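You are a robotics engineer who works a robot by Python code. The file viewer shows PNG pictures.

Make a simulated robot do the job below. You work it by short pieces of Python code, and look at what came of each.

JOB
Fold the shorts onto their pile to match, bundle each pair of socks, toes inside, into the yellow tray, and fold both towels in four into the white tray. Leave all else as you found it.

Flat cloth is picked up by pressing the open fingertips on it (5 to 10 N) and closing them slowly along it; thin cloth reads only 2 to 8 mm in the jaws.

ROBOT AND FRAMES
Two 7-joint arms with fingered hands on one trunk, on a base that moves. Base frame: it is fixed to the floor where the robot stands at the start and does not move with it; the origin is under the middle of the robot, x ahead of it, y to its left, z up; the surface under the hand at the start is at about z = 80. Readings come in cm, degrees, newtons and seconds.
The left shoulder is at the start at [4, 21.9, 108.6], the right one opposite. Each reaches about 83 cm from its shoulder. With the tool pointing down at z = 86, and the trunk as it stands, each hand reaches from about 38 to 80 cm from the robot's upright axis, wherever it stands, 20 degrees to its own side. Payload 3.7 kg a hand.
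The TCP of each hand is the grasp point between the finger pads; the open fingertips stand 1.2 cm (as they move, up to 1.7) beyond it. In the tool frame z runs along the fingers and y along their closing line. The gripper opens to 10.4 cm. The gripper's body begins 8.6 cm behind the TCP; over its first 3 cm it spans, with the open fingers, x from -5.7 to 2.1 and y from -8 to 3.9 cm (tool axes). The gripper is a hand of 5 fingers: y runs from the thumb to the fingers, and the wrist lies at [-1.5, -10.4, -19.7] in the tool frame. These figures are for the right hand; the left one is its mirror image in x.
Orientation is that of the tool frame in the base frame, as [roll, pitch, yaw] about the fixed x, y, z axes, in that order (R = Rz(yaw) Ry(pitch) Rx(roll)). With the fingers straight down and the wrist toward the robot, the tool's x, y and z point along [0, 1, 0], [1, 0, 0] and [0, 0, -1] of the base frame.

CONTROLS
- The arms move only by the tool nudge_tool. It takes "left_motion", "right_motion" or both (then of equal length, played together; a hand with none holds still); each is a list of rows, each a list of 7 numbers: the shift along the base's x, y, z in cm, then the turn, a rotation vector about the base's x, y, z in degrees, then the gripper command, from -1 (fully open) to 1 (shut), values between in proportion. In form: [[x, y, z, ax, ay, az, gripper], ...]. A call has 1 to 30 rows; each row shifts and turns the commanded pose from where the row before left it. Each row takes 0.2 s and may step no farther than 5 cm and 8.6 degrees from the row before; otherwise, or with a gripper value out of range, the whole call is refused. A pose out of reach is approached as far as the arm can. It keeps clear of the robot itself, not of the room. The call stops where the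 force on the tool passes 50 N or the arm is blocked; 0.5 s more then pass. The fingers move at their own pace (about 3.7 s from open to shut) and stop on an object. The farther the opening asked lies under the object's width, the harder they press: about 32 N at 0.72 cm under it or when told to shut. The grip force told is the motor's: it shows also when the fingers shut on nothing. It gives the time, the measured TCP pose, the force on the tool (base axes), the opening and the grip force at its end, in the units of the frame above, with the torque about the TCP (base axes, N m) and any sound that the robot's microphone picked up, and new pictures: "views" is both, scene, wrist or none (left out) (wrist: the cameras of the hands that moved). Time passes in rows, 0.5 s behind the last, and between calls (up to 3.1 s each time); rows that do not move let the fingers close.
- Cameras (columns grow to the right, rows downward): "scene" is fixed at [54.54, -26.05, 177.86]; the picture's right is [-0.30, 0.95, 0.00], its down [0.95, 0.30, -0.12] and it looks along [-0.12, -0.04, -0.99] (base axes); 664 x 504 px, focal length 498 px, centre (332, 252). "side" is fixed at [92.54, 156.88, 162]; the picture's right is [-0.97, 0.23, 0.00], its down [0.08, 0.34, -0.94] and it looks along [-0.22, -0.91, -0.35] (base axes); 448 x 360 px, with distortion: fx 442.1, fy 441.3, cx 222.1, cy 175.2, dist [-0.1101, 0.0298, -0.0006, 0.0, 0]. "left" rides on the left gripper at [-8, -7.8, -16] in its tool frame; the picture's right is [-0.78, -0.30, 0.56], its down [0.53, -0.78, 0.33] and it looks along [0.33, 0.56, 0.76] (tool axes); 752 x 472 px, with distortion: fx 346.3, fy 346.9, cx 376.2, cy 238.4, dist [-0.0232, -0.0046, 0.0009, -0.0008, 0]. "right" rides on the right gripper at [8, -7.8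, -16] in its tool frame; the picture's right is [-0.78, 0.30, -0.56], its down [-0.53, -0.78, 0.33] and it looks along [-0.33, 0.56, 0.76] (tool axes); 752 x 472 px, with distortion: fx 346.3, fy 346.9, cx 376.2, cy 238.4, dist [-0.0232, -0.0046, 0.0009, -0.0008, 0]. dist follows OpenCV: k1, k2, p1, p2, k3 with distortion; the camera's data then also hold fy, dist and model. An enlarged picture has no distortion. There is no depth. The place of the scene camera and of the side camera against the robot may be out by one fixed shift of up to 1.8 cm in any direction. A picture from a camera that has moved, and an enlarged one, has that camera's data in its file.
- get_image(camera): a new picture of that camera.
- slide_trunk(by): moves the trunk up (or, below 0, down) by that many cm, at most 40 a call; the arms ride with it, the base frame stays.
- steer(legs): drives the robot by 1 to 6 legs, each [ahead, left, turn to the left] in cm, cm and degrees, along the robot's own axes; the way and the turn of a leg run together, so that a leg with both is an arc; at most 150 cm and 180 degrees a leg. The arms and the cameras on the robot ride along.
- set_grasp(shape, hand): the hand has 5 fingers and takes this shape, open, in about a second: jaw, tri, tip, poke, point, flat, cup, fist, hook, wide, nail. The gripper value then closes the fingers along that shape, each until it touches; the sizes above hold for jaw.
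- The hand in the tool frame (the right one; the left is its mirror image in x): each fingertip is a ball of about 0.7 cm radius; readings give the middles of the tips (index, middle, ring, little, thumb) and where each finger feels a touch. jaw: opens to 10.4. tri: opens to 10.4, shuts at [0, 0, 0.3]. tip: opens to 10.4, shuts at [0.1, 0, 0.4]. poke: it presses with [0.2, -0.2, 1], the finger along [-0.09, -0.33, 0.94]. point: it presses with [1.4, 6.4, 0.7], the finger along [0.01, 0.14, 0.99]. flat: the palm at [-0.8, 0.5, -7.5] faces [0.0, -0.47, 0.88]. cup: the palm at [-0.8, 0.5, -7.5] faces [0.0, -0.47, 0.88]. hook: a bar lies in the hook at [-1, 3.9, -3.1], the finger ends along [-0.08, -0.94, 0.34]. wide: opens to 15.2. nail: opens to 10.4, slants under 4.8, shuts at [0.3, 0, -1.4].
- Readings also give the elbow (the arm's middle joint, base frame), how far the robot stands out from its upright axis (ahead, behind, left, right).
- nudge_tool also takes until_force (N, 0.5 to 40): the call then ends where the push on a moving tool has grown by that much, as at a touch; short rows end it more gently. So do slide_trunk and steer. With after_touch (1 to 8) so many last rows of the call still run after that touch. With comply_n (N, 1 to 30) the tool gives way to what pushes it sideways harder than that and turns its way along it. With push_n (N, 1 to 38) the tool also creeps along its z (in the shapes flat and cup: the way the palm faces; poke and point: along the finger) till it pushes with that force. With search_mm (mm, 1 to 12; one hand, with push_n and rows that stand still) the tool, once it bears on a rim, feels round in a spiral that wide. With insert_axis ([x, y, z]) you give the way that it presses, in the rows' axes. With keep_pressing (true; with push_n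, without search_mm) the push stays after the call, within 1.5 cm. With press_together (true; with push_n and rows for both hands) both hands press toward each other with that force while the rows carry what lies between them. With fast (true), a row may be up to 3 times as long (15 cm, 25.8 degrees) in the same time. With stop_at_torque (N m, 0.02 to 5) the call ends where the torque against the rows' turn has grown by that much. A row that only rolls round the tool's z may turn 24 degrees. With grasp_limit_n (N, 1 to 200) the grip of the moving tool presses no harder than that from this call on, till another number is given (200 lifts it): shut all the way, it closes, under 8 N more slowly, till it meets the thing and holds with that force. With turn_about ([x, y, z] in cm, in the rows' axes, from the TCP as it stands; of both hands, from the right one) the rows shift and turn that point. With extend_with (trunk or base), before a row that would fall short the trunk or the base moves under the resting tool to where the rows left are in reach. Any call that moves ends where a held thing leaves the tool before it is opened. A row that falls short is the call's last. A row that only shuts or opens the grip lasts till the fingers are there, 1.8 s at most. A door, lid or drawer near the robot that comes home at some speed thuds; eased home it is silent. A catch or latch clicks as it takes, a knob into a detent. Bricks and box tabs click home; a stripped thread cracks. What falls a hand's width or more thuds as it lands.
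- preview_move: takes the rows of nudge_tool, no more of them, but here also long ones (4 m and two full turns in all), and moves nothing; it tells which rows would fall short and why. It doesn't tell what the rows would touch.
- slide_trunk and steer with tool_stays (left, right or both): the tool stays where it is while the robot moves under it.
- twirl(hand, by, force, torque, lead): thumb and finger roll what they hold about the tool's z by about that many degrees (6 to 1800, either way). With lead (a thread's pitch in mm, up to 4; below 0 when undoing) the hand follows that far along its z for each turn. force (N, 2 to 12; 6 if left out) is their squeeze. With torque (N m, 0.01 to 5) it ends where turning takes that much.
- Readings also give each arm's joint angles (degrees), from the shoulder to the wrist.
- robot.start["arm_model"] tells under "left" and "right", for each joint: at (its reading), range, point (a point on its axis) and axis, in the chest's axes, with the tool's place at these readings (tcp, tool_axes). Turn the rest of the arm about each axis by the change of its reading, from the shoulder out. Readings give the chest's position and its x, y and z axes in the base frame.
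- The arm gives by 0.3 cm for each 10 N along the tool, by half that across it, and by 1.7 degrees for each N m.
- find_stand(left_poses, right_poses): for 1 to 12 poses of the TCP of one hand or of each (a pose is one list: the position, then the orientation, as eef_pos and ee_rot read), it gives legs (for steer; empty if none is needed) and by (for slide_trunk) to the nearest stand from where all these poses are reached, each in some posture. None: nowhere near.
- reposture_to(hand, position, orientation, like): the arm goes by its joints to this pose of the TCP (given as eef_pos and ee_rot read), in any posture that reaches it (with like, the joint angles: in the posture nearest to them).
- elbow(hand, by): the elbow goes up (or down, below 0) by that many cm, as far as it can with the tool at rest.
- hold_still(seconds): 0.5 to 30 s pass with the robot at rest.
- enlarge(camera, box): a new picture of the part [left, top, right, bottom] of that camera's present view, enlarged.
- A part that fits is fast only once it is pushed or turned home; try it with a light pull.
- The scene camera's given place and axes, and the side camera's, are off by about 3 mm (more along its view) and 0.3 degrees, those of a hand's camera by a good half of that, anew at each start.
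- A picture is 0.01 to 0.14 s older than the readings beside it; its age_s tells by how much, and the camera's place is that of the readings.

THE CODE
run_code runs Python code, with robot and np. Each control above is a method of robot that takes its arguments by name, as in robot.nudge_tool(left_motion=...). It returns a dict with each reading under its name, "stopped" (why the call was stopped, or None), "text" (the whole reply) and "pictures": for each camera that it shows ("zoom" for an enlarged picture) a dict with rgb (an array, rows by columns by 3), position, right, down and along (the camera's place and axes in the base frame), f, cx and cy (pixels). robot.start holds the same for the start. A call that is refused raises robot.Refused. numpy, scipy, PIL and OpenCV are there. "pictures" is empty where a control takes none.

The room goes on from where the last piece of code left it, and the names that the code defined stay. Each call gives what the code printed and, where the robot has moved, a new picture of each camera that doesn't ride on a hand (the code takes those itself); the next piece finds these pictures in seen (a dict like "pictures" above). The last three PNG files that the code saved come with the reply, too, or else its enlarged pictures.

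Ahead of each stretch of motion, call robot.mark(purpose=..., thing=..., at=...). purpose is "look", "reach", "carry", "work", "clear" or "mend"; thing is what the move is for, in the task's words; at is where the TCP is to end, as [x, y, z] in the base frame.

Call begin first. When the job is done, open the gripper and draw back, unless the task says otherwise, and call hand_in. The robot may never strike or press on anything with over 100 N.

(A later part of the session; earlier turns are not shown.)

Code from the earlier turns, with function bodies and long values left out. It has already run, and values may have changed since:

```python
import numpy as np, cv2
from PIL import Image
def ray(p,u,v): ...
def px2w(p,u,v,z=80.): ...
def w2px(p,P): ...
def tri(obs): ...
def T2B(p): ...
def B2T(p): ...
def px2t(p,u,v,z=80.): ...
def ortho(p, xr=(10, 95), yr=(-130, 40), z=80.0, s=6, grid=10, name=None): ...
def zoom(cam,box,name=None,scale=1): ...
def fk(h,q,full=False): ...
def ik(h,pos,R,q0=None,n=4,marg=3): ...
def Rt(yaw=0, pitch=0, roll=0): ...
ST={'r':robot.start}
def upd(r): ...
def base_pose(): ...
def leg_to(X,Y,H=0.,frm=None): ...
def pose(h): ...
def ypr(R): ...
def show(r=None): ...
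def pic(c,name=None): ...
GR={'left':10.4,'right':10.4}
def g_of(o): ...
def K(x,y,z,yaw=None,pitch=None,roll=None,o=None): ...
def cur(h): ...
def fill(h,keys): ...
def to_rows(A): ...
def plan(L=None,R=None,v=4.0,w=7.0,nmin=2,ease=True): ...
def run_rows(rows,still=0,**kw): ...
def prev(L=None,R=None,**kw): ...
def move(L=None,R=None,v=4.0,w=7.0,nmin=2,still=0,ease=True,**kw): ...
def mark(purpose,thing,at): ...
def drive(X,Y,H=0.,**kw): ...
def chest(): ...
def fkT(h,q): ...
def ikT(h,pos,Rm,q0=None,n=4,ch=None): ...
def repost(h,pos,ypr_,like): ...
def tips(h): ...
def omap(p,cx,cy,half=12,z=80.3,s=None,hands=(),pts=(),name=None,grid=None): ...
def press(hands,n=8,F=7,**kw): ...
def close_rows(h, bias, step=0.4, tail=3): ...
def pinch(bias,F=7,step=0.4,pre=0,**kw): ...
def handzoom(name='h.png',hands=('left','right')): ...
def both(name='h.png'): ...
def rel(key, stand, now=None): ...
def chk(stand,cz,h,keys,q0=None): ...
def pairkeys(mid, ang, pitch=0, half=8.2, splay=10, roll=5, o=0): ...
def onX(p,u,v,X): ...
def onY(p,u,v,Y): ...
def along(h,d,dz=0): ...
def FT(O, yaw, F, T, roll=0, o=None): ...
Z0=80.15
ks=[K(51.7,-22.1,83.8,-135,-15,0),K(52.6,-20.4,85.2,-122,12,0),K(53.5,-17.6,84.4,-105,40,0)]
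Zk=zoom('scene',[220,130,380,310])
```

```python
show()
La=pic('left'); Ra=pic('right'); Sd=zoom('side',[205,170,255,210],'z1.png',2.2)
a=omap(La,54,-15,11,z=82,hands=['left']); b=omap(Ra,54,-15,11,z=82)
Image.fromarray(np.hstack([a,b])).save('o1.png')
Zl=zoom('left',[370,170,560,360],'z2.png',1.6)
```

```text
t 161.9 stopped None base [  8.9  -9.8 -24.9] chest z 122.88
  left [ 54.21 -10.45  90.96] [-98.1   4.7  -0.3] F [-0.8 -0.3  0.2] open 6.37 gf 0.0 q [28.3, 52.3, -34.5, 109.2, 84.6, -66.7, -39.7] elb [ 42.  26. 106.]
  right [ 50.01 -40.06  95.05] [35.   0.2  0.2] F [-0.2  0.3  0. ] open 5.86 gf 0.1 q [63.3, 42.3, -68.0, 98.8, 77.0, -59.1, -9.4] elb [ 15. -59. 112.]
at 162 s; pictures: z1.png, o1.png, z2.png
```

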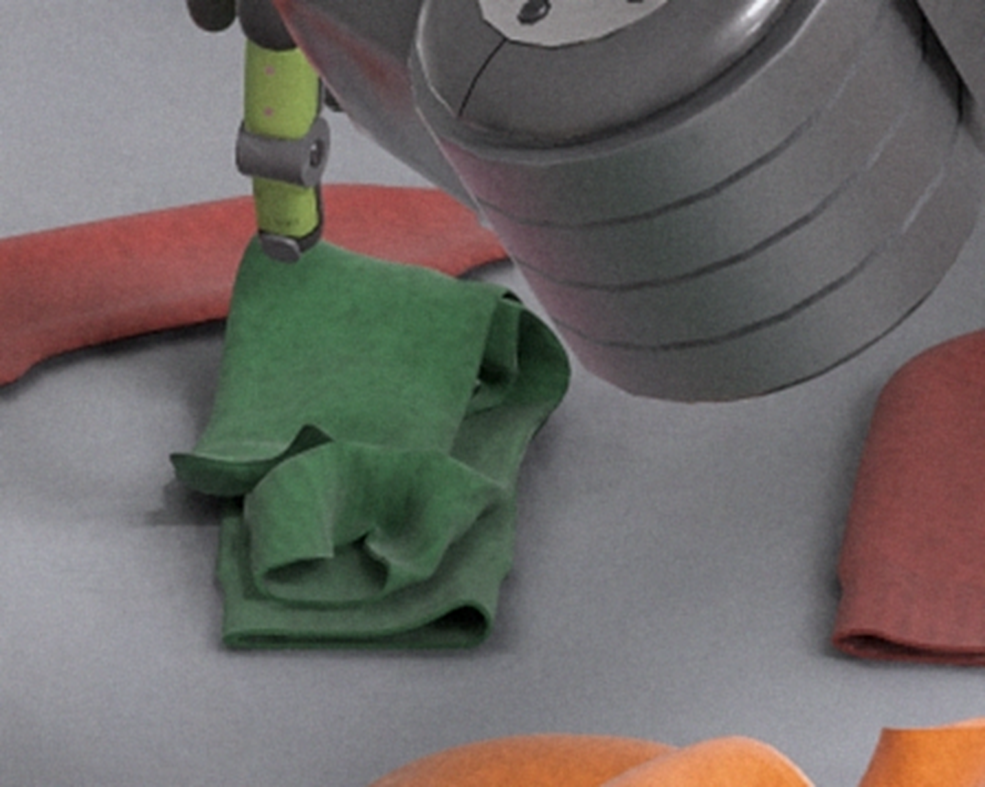

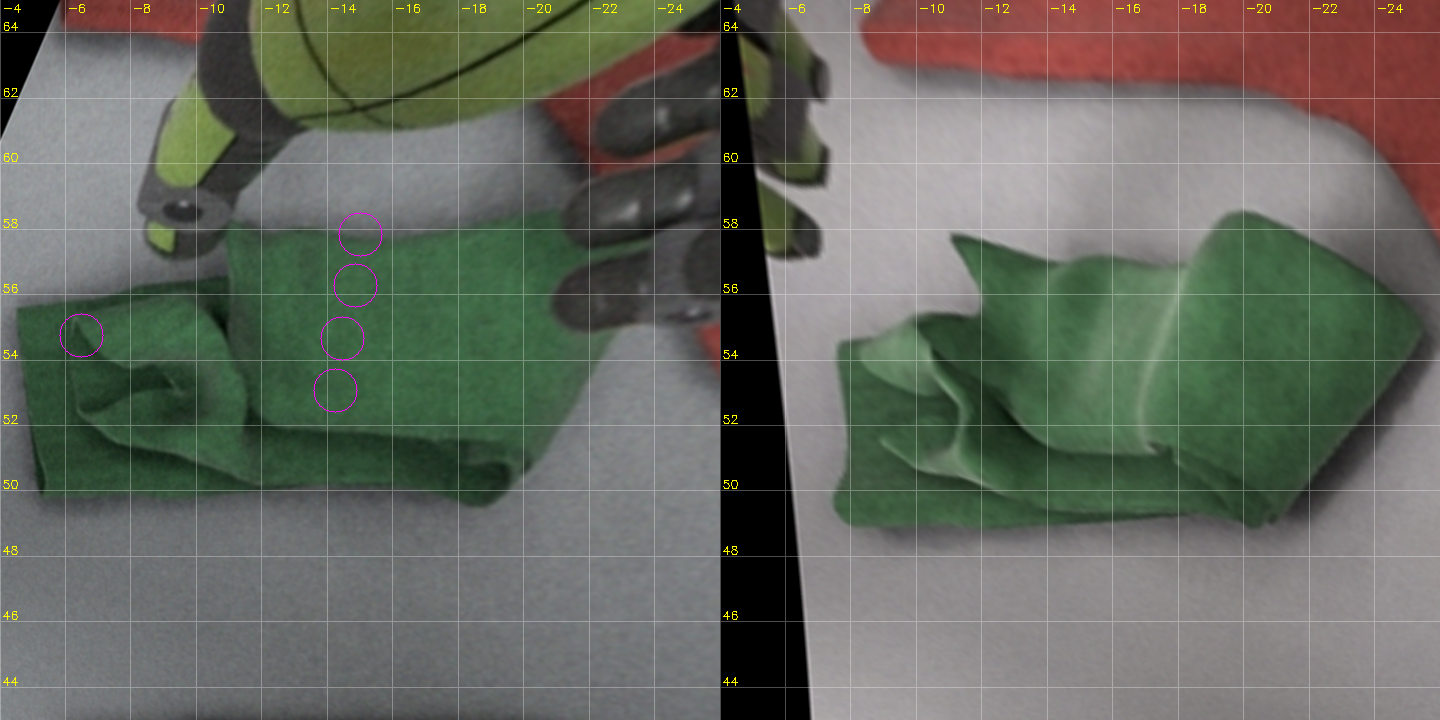

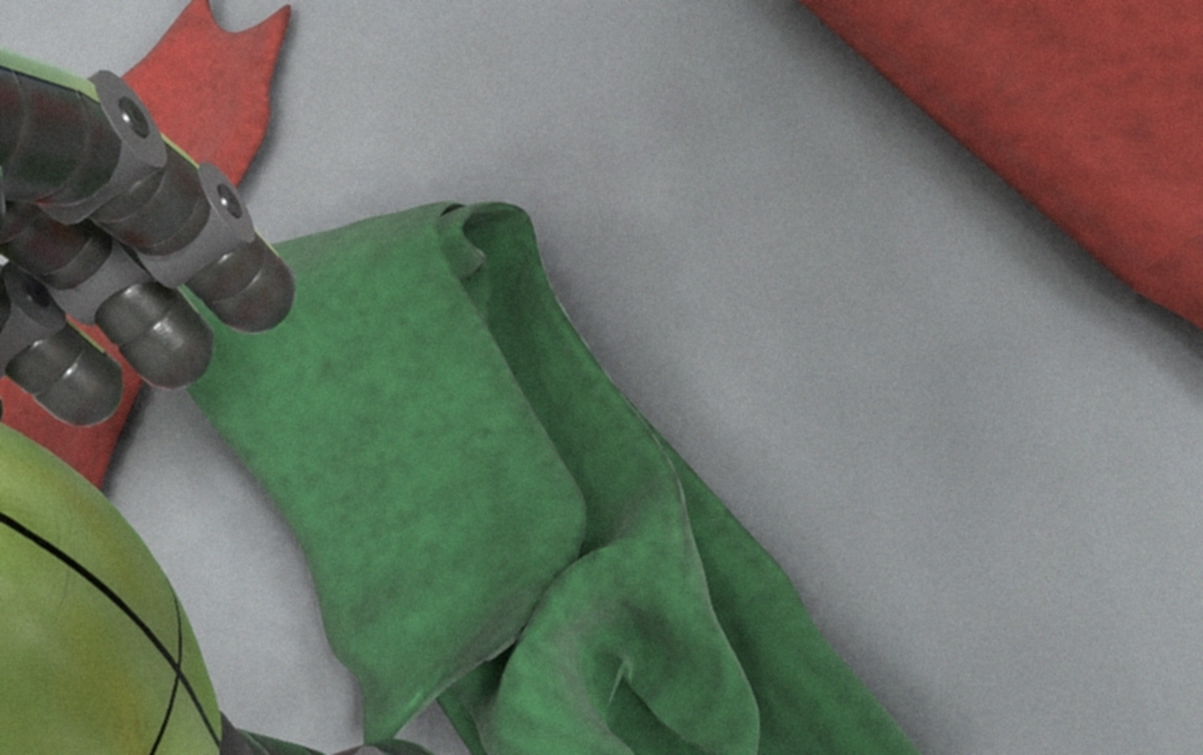

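```python
O=(52.8,-21.3); yw=-107
k_app=FT(O,yw,(-2.8,Z0+6.0),(5.2,Z0+8.3)); k_dn=FT(O,yw,(-2.6,Z0+0.85),(5.2,Z0+4.0))
mark('reach','green socks',k_dn[:3])
move([k_app,k_dn],None,v=2.2); show(); print(tips('left').round(1))
ks=[FT(O,yw,(-0.5,Z0+0.8),(5.3,Z0+3.1)),FT(O,yw,(2.6,Z0+0.95),(5.3,Z0+2.9))]
for k in ks: print(np.round(k,1))
zoom('left',[200,120,560,440],'z2.png',1.3); zoom('right',[50,0,350,260],'z1.png',1.3);
```

```text
t 164.5 stopped None base [  8.9  -9.8 -24.9] chest z 122.87
  left [ 53.23 -20.28  82.89] [-106.9  -21.7    0. ] F [-0.9 -0.5  0.5] open 6.93 gf 0.1 q [46.5, 24.7, -59.5, 89.0, 58.5, -82.9, -30.8] elb [ 47.  10. 103.]
  right [ 49.97 -40.15  95.06] [35.   0.3  0.2] F [-0.3 -0.1 -0.1] open 5.86 gf 0.0 q [63.3, 42.4, -68.0, 99.0, 77.0, -59.1, -9.3] elb [ 15. -59. 112.]
[[ 51.6 -23.7  80.9]
 [ 53.2 -24.2  81. ]
 [ 54.6 -24.8  81.2]
 [ 56.  -25.8  82.6]
 [ 54.4 -16.4  84.1]]
[  53.5  -19.1   82.4 -107.   -21.6    0.     4.8]
[  53.9  -17.7   82.3 -107.   -35.8    0.     1.9]
at 165 s; pictures: scene, side, z2.png, z1.png
```

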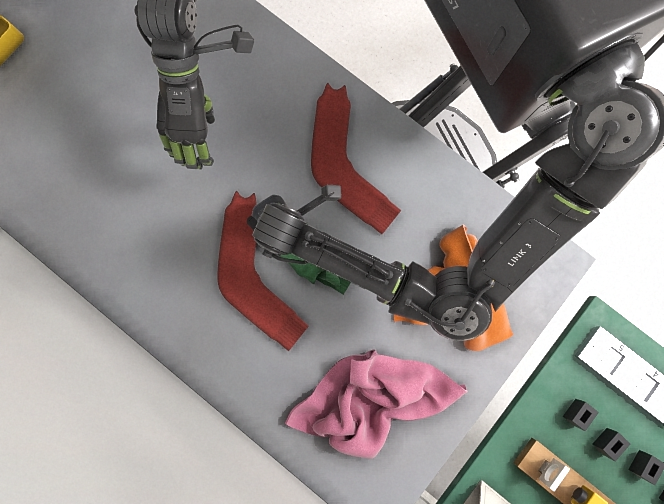

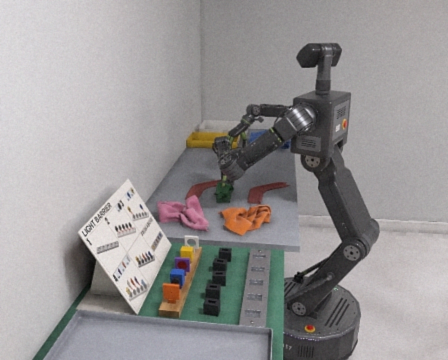

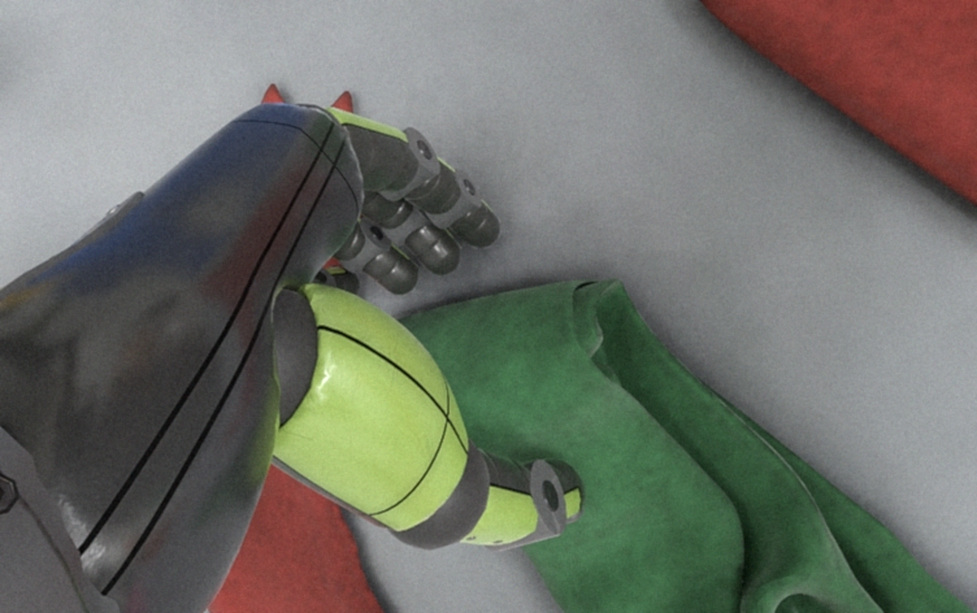

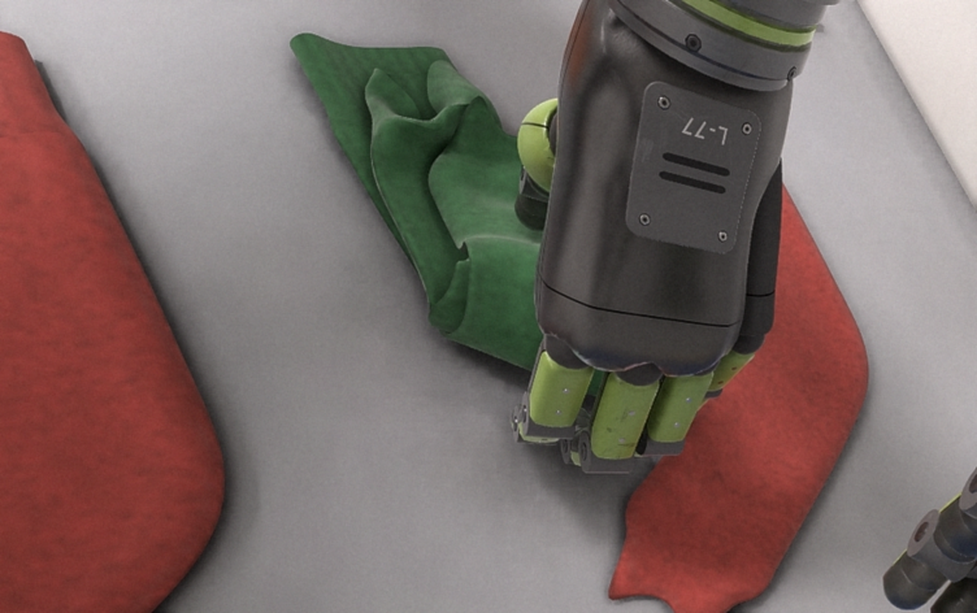

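```python
ks=[FT(O,yw,(-1.6,Z0+0.8),(5.2,Z0+2.4)),FT(O,yw,(0.8,Z0+0.8),(5.2,Z0+2.2)),FT(O,yw,(2.9,Z0+0.95),(5.0,Z0+2.5))]
mark('work','green socks',ks[-1][:3])
move(ks,None,v=0.3,w=2.0,ease=False,grasp_limit_n=12)
r=run_rows({'left':[[0,0,0,0,0,0,1.0]]},grasp_limit_n=12); show(); print(r['left_fingertips'])
zoom('left',[200,120,560,440],'z2.png',1.3); zoom('side',[205,165,255,205],'z1.png',2.2);
```

```text
t 169.4 stopped None base [  8.9  -9.8 -24.9] chest z 122.87
  left [ 53.99 -17.69  82.2 ] [-106.9  -36.5    0.2] F [-1.1 -1.1  1.3] open 1.44 gf 11.5 q [50.0, 21.2, -65.7, 85.0, 52.5, -92.3, -27.5] elb [ 47.   7. 104.]
  right [ 49.97 -40.15  95.06] [35.   0.3  0.2] F [-0.3 -0.  -0.3] open 5.86 gf 0.0 q [63.3, 42.4, -68.0, 99.0, 77.0, -59.1, -9.3] elb [ 15. -59. 112.]
[[-0.6, 1.22, 0.36], [1.12, 1.51, 0.33], [2.79, 1.06, 0.11], [4.21, 1.3, -1.24], [-0.13, -0.85, 0.08]]
at 170 s; pictures: scene, side, z2.png, z1.png
```

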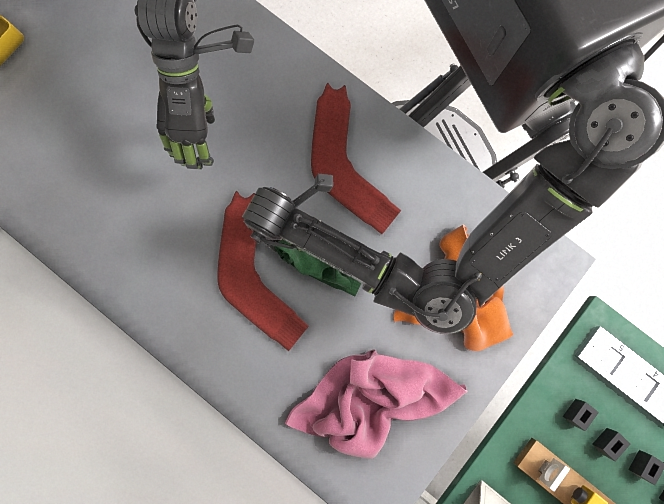

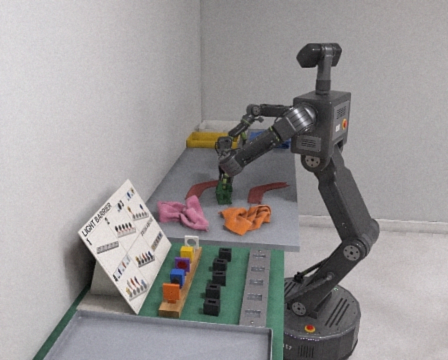

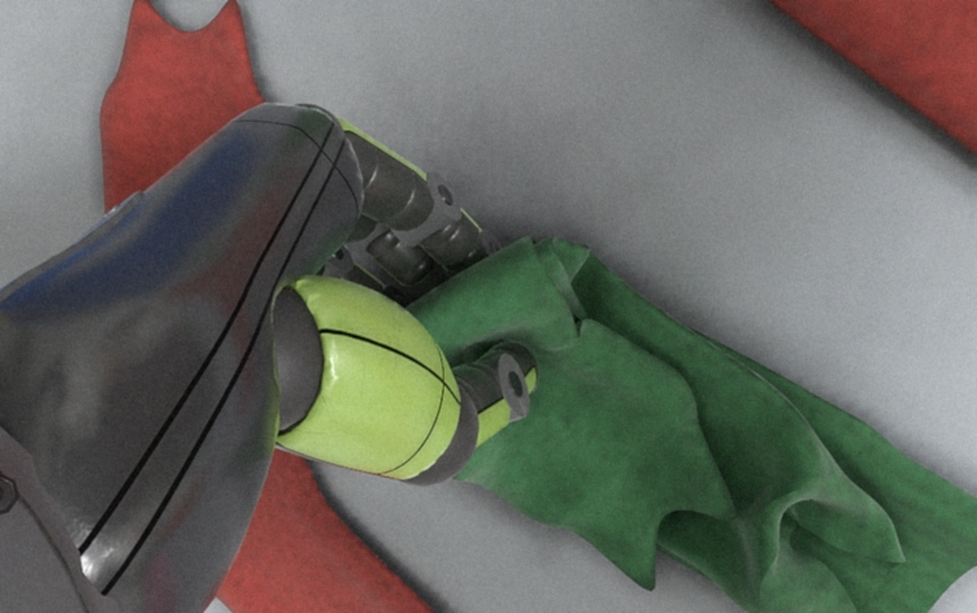

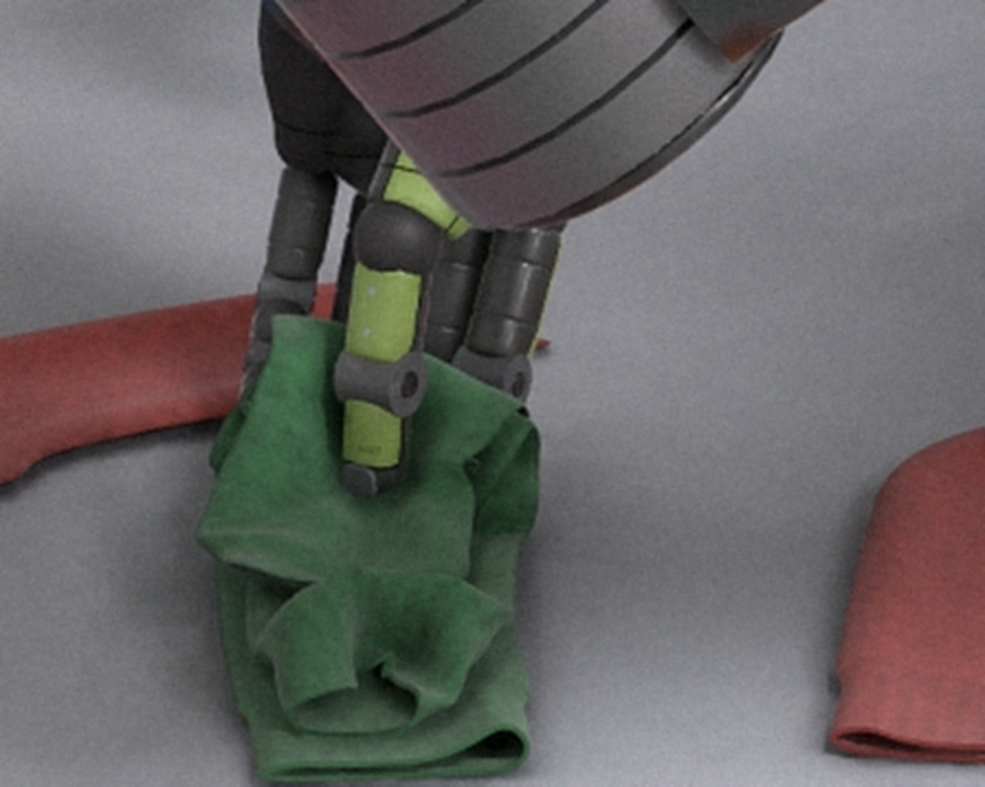

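```python
ks=[K(53.9,-17.2,84.4,-104,-16,0),K(53.7,-14.2,86.4,-98,14,0),K(53.3,-9.8,85.3,-94,42,0)]
prev(ks,None,v=1,w=6)
mark('work','green socks',ks[-1][:3])
move(ks,None,v=1,w=6); show()
zoom('left',[250,150,650,472],'z2.png',1.3); zoom('right',[50,0,250,170],'z1.png',1.3); zoom('scene',[275,205,385,315],'z3.png',1.5);
```

```text
15 rows: every row is in reach
left fingertips at the last pose, as now bent (base frame): [[45.1, -29.2, 85.7], [46.6, -29.9, 85.9], [48.3, -30.2, 85.9], [49.9, -30.2, 86.9], [46.3, -27.8, 84.6]]
t 173.6 stopped None base [  8.9  -9.8 -24.9] chest z 122.89
  left [53.25 -9.83 85.23] [-94.6  41.7   0.4] F [-0.7 -0.2  0.6] open 1.46 gf 11.9 q [-0.2, 42.4, -14.2, 91.0, 123.7, -57.2, -93.9] elb [32. 27. 99.]
  right [ 50.02 -40.04  95.06] [35.   0.2  0.2] F [-0.2  0.2 -0.2] open 5.86 gf 0.0 q [63.3, 42.3, -68.0, 98.7, 77.1, -59.1, -9.5] elb [ 15. -59. 112.]
at 175 s; pictures: scene, side, z2.png, z1.png, z3.png
```

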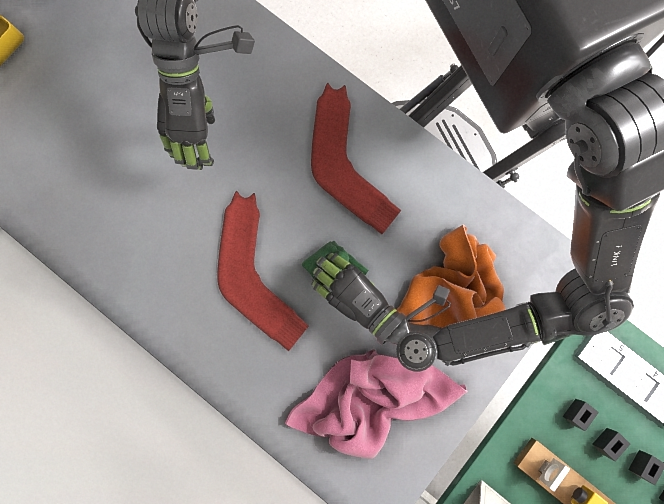

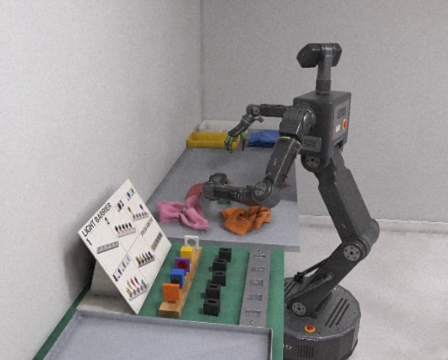

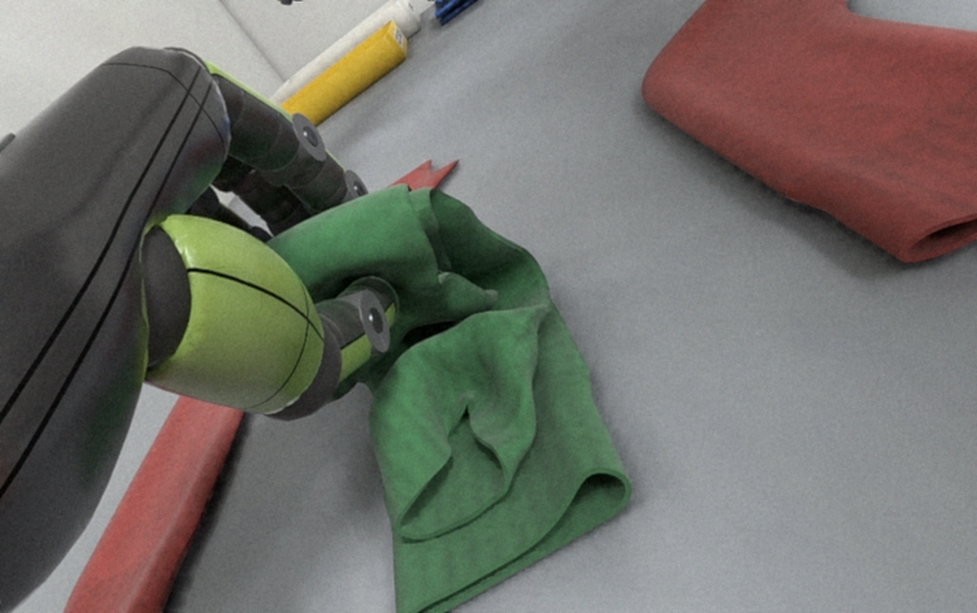

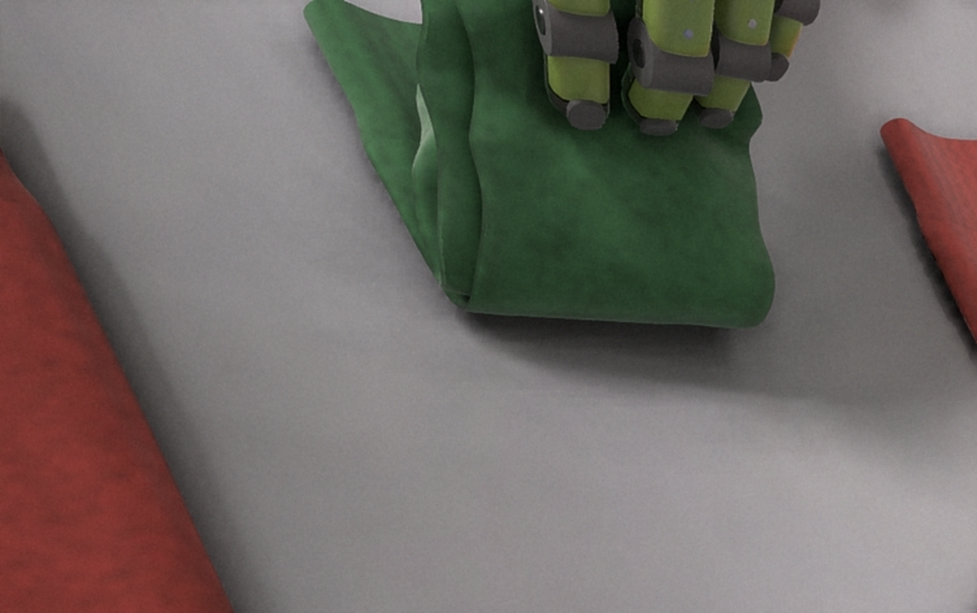

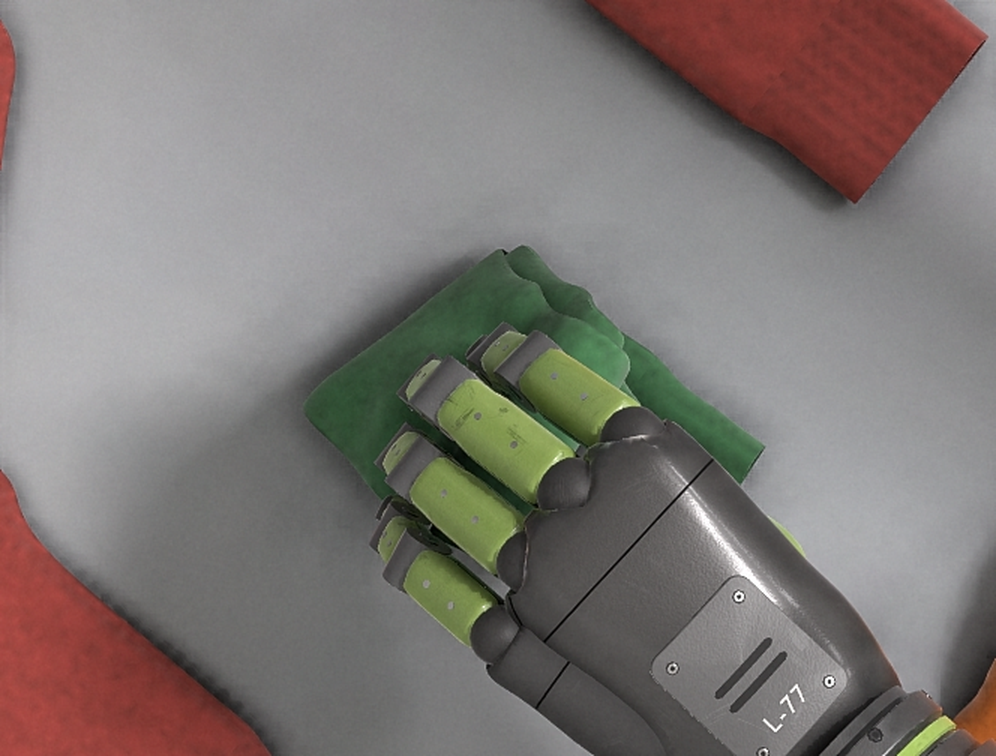

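```python
move([K(53.2,-8.3,84.7,-94,42,0)],None,nmin=3)
mark('clear','green socks',[60,-6,93])
GR['left']=3.3
move([K(53.2,-8.0,85.0,-94,36,0)],None,nmin=5,ease=False)
move([K(53.4,-4.6,86.3,-94,33,0,4),K(55,-2.5,90.5,-92,20,0,5),K(64,-7,93,-88,3,0,5.5)],None,v=2.2); show()
zoom('left',[350,100,752,472],'z2.png',1.3); zoom('side',[205,172,255,212],'z1.png',2.2)
Zk=zoom('scene',[250,170,400,330]); omap(Zk,52,-10,11,z=82.5,name='o1.png');
```

```text
t 182.7 stopped None base [  8.9  -9.8 -24.9] chest z 122.81
  left [64.09 -7.02 93.05] [-88.2   3.1  -0.1] F [-0.6 -0.7  0.5] open 5.46 gf 0.1 q [37.5, 52.2, -33.6, 93.4, 87.3, -70.2, -42.4] elb [ 44.  25. 108.]
  right [ 50.01 -40.05  95.07] [35.   0.2  0.2] F [-0.1  0.1 -0.2] open 5.86 gf 0.0 q [63.3, 42.4, -68.0, 99.0, 77.0, -59.2, -9.2] elb [ 15. -59. 113.]
at 183 s; pictures: scene, side, z2.png, z1.png, o1.png
```

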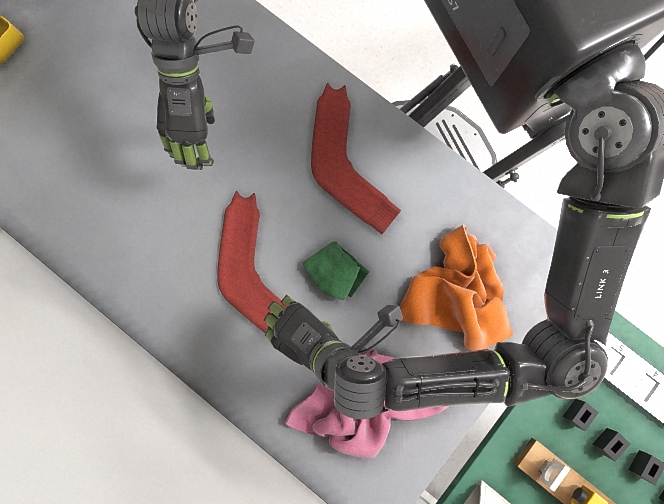

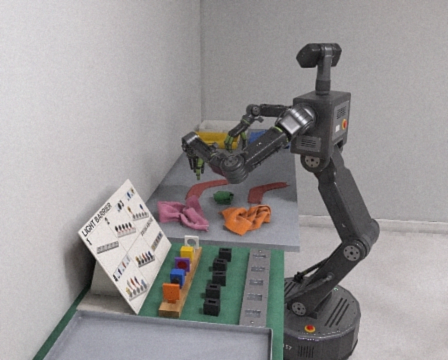

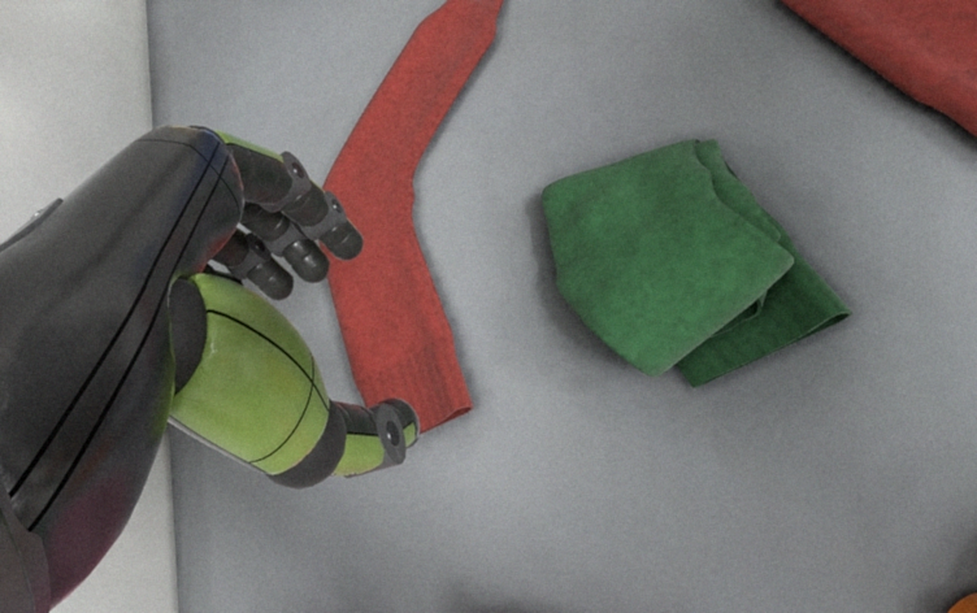

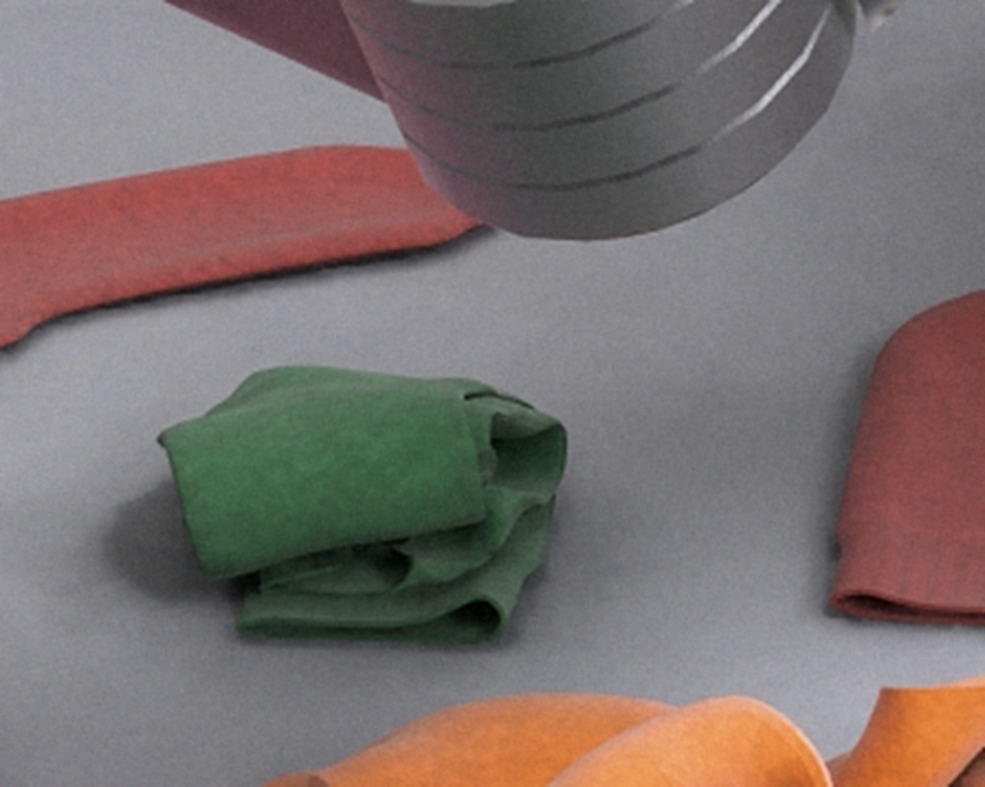

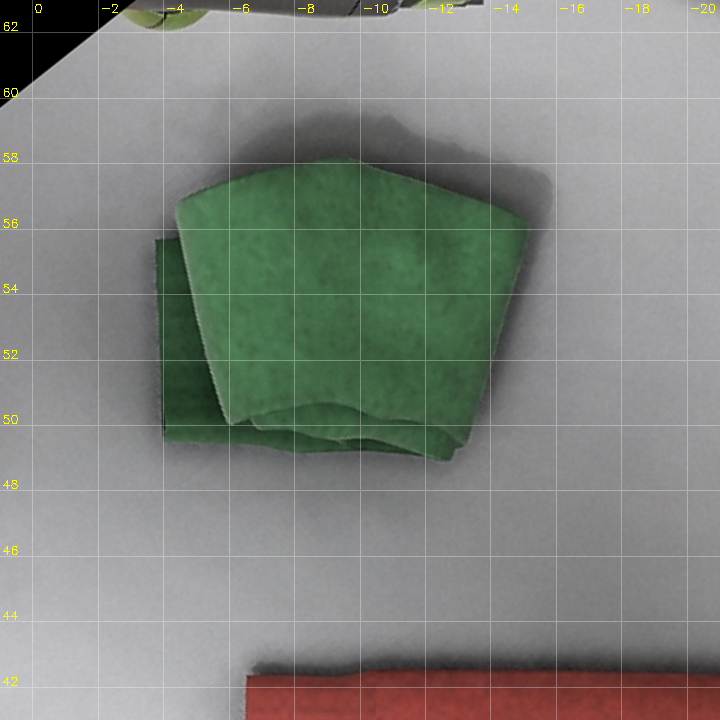

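```python
GR['left']=5.6; GR['right']=6.0
mark('reach','red sock',[58.9,-28.8,81.4])
move([K(66.5,-10,88,-89,3,0),K(67.5,-11.4,82.7,-89,3,0)],[K(56,-32,88,35,3,0),K(57.6,-29.7,82.6,35,3,0)],v=3); show()
La,Ra=pic('left'),pic('right')
a=omap(La,67,-13,9,z=80.5,hands=['left']); b=omap(Ra,58,-29,9,z=80.5,hands=['right'])
Image.fromarray(np.hstack([a,b])).save('o1.png')
```

```text
t 184.7 stopped None base [  8.9  -9.8 -24.9] chest z 122.81
  left [ 67.48 -11.34  82.63] [-88.8   3.1  -0.1] F [-0.8 -0.2  0.3] open 5.46 gf 0.1 q [38.7, 37.9, -38.4, 71.2, 82.3, -63.9, -56.5] elb [ 45.  18. 104.]
  right [ 57.59 -29.68  82.59] [35.1  3.  -0.2] F [-0.4  0.2  0. ] open 5.86 gf 0.1 q [54.6, 19.6, -73.8, 76.4, 62.6, -45.0, -9.0] elb [ 22. -50. 106.]
at 185 s; pictures: scene, side, o1.png
```

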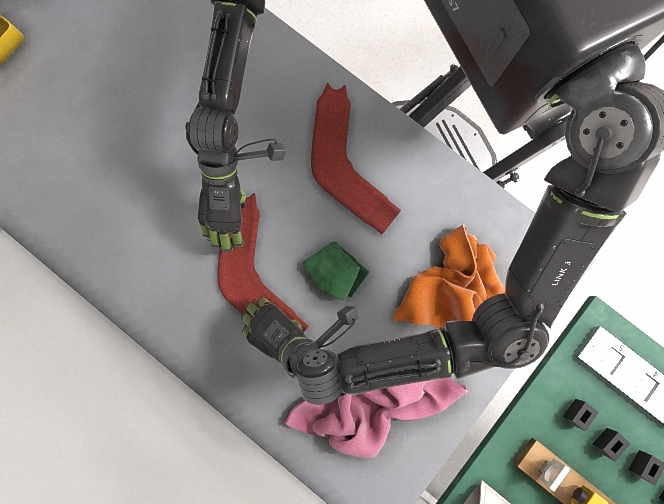

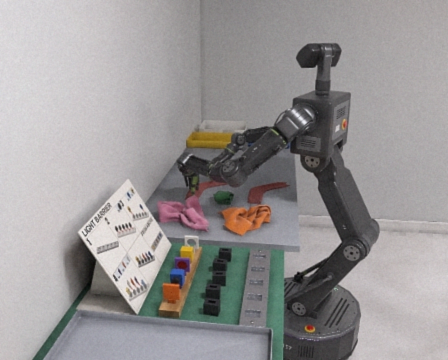

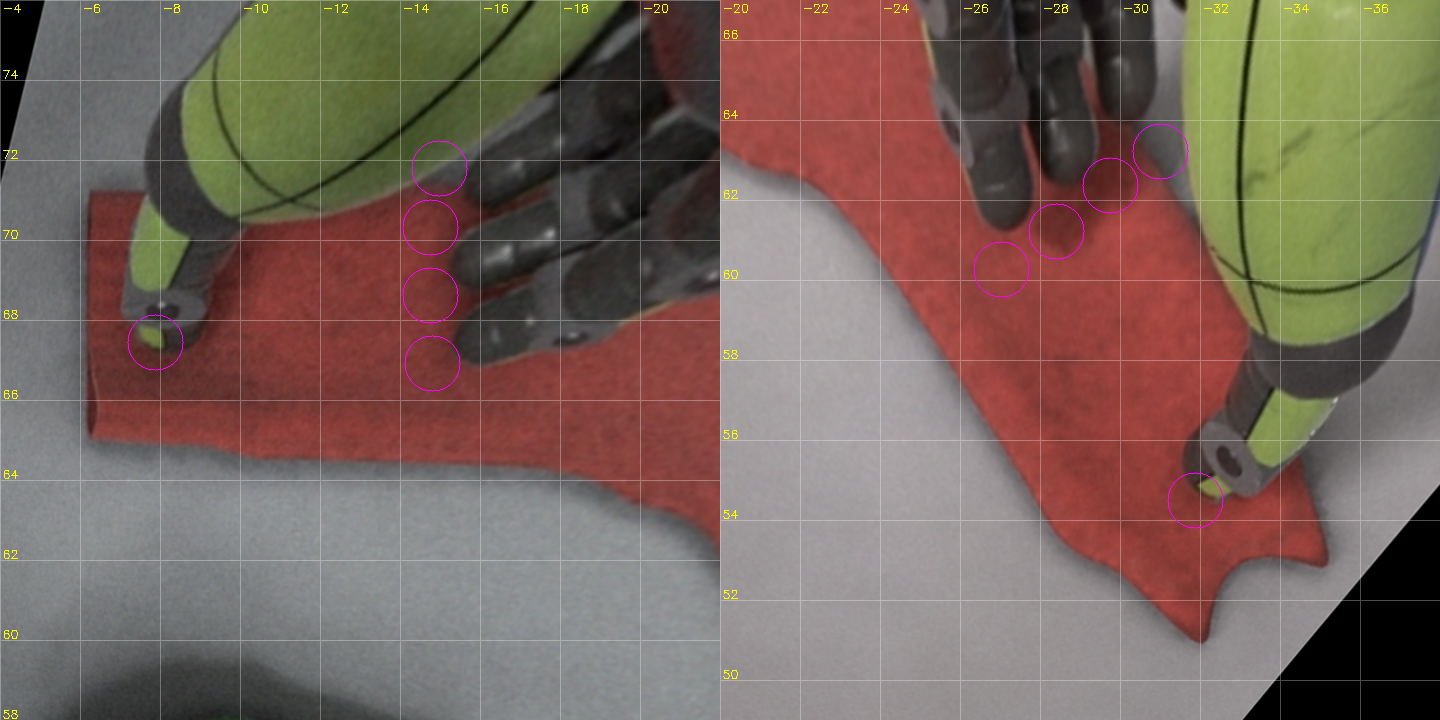

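```python
r=pinch({'left':-0.8,'right':-0.7},F=7,pre=6,grasp_limit_n=13); show(); print(r['left_fingertips'],r['right_fingertips'])
GL,GRt=cur('left'),cur('right')
ok=(r['stopped'] is None) and min(r['left_opening'],r['right_opening'])>0.25
if ok:
    mark('carry','red sock',[GL[0]-29.1,GL[1],82.5])
    move([K(GL[0]-0.7,GL[1],85.5),K(GL[0]-5,GL[1],91.5)],[K(GRt[0]-0.7,GRt[1],85.5),K(GRt[0]-5,GRt[1],91.5)],v=2.5); show()
both();
```

```text
t 190.0 stopped None base [  8.9  -9.8 -24.9] chest z 122.81
  left [ 67.6  -13.48  81.31] [-89.2   3.3   0.1] F [-0.5  0.2  7.9] open 0.86 gf 13.5 q [40.1, 33.8, -39.4, 66.6, 80.9, -62.7, -58.2] elb [ 45.  16. 103.]
  right [ 59.36 -28.45  80.97] [35.1  3.6 -0.3] F [-1.4 -0.   7.8] open 1.17 gf 13.2 q [54.1, 14.6, -73.8, 68.4, 63.8, -42.5, -12.9] elb [ 24. -48. 105.]
[[-0.63, 1.01, 0.34], [1.09, 1.04, 0.27], [2.77, 0.69, 0.13], [4.33, 0.92, -1.21], [-0.1, -0.54, 0.05]] [[0.45, 1.23, 0.22], [-1.09, 1.19, 0.29], [-2.81, 1.0, 0.06], [-4.28, 1.09, -1.13], [0.03, -0.42, 0.03]]
t 191.7 stopped None base [  8.9  -9.8 -24.9] chest z 122.81
  left [ 62.57 -13.44  91.11] [-89.1   3.    0.1] F [-0.9 -0.1  0.4] open 0.69 gf 13.2 q [39.4, 43.2, -37.4, 93.0, 78.6, -69.2, -37.0] elb [ 45.  20. 105.]
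  right [ 54.36 -28.59  91.12] [34.9  3.1 -0.2] F [-0.1  0.2 -0.2] open 1.12 gf 12.7 q [58.5, 25.4, -70.3, 94.7, 59.6, -56.4, 3.4] elb [ 21. -53. 108.]
at 192 s; pictures: scene, side, h.png
```

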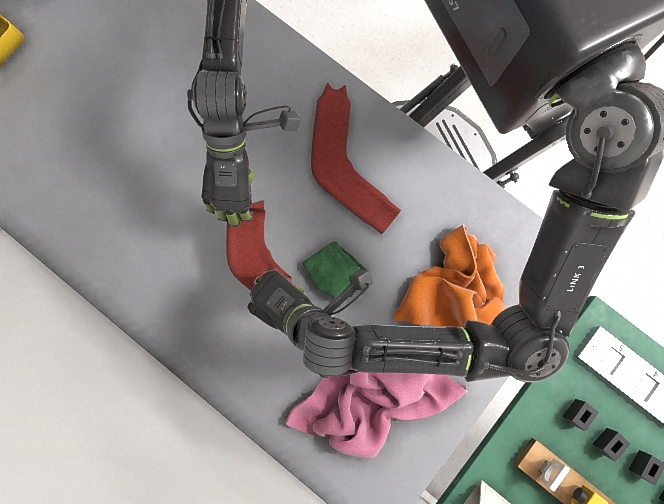

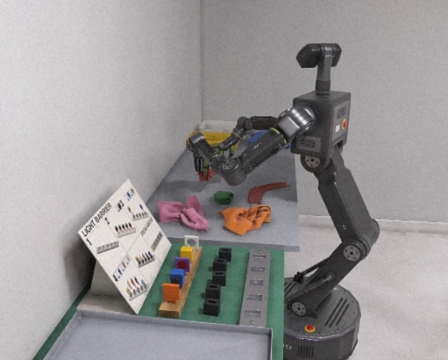

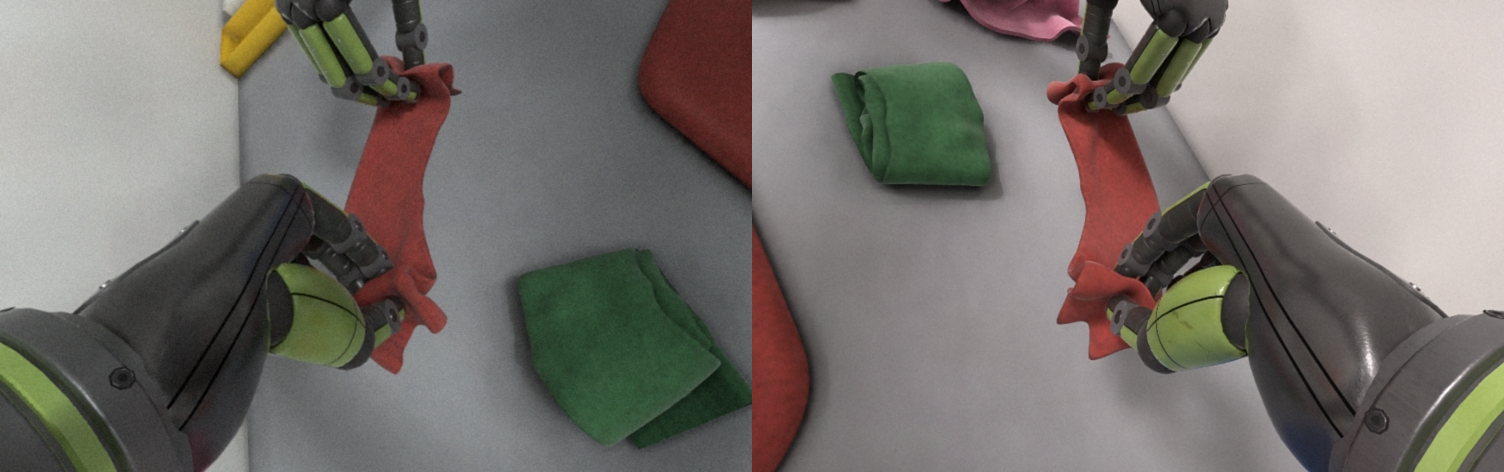

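```python
drive(-5.7,-9.8,-24.9)
tl=GL[:3]+[-29.2,0.1,0]; tr=GRt[:3]+[-29.2,0.2,0]
move([K(tl[0]+4.5,tl[1],86.8),K(tl[0]+2,tl[1],83.8),K(tl[0]-0.2,tl[1],82.4)],[K(tr[0]+4.5,tr[1],86.8),K(tr[0]+2,tr[1],83.8),K(tr[0]-0.2,tr[1],82.2)],v=1.8); show()
La,Ra=both()
```

```text
t 196.3 stopped None base [ -5.8  -9.8 -24.9] chest z 122.82
  left [ 38.19 -13.41  82.36] [-89.3   2.9   0.2] F [-0.6 -0.3  1. ] open 0.66 gf 12.8 q [22.0, 45.5, -40.8, 106.0, 66.8, -56.2, -30.3] elb [ 25.  24. 102.]
  right [ 29.97 -28.26  82.19] [35.   3.1  0. ] F [0.1 0.1 0. ] open 1.12 gf 13.1 q [42.9, 35.6, -73.7, 107.5, 44.5, -48.5, 9.4] elb [ -2. -54. 104.]
at 196 s; pictures: scene, side, h.png
```

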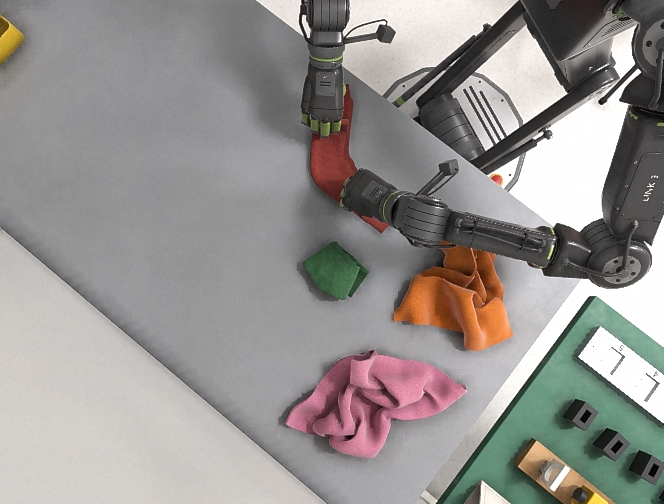

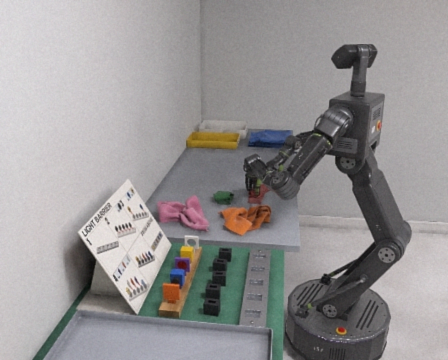

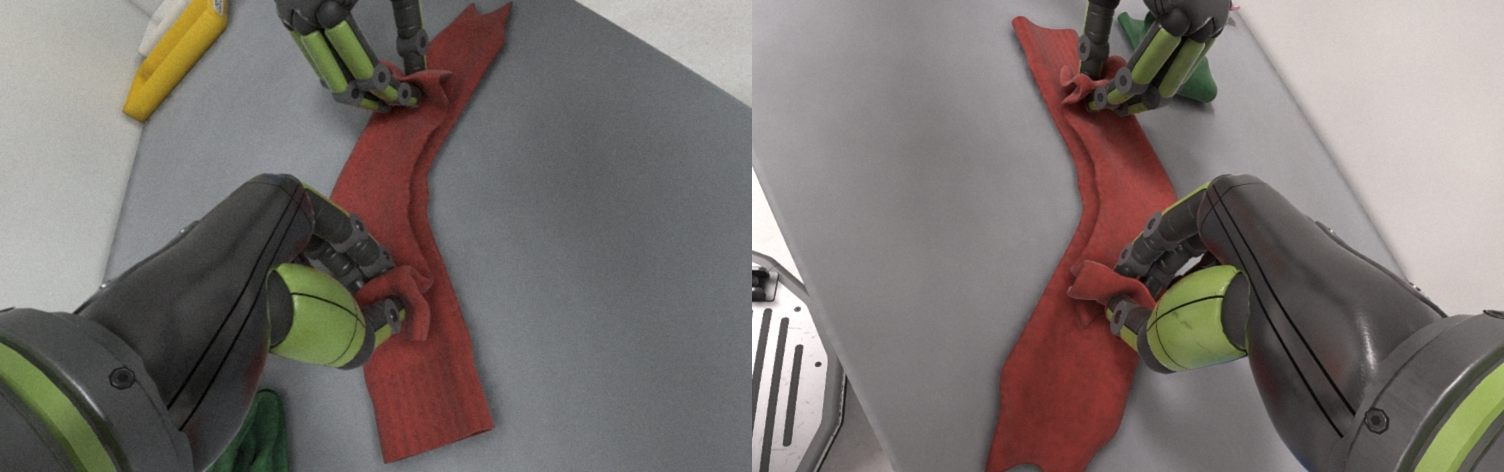

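```python
mark('clear','red sock',[38,-10,88])
def open_rows(h,o_end,bias=1,step=0.45,o0=0.8,shift=(0,0,0)):
    p,Rm=pose(h); y=Rm[:,1].copy(); y[2]=0; y/=np.linalg.norm(y)
    n=int(np.ceil((o_end-o0)/step)); os_=np.linspace(o0,o_end,n+1)[1:]
    return [[*[float(v) for v in T2B(-y*(o_end-o0)/n/2*bias+np.array(shift)/n)],0,0,0,g_of(o)] for o in os_]
run_rows({'left':[[0,0,-0.2,0,0,0,1.0]]*2+open_rows('left',6.2,1,shift=(-0.4,0,0))},push_n=2.5)
a=cur('left'); b=along('right',-2.6)+[-0.5,0,0]
GR['right']=6.6
move([K(a[0],a[1],84.5),K(a[0]+3,a[1]+3,91,-95,-5,0,6.5)],[K(b[0]+0.6,b[1]+0.4,82.8),K(b[0],b[1],83.4)],nmin=12,ease=False); show()
La,Ra=both(); omap(Ra,29,-28,10,z=80.8,hands=['right'],name='o1.png');
```

```text
t 202.4 stopped None base [ -5.8  -9.8 -24.9] chest z 122.82
  left [40.87 -7.63 91.06] [-94.9  -5.    0. ] F [-0.9 -0.4  0.6] open 6.4 gf 0.0 q [32.9, 54.0, -37.5, 110.2, 78.8, -73.2, -32.1] elb [ 28.  26. 107.]
  right [ 27.33 -29.74  83.35] [34.9  3.2  0.1] F [-0.3  0.2 -0.2] open 6.64 gf 0.0 q [41.8, 41.2, -72.8, 113.7, 45.1, -48.7, 10.0] elb [ -4. -56. 104.]
at 202 s; pictures: scene, side, h.png, o1.png
```

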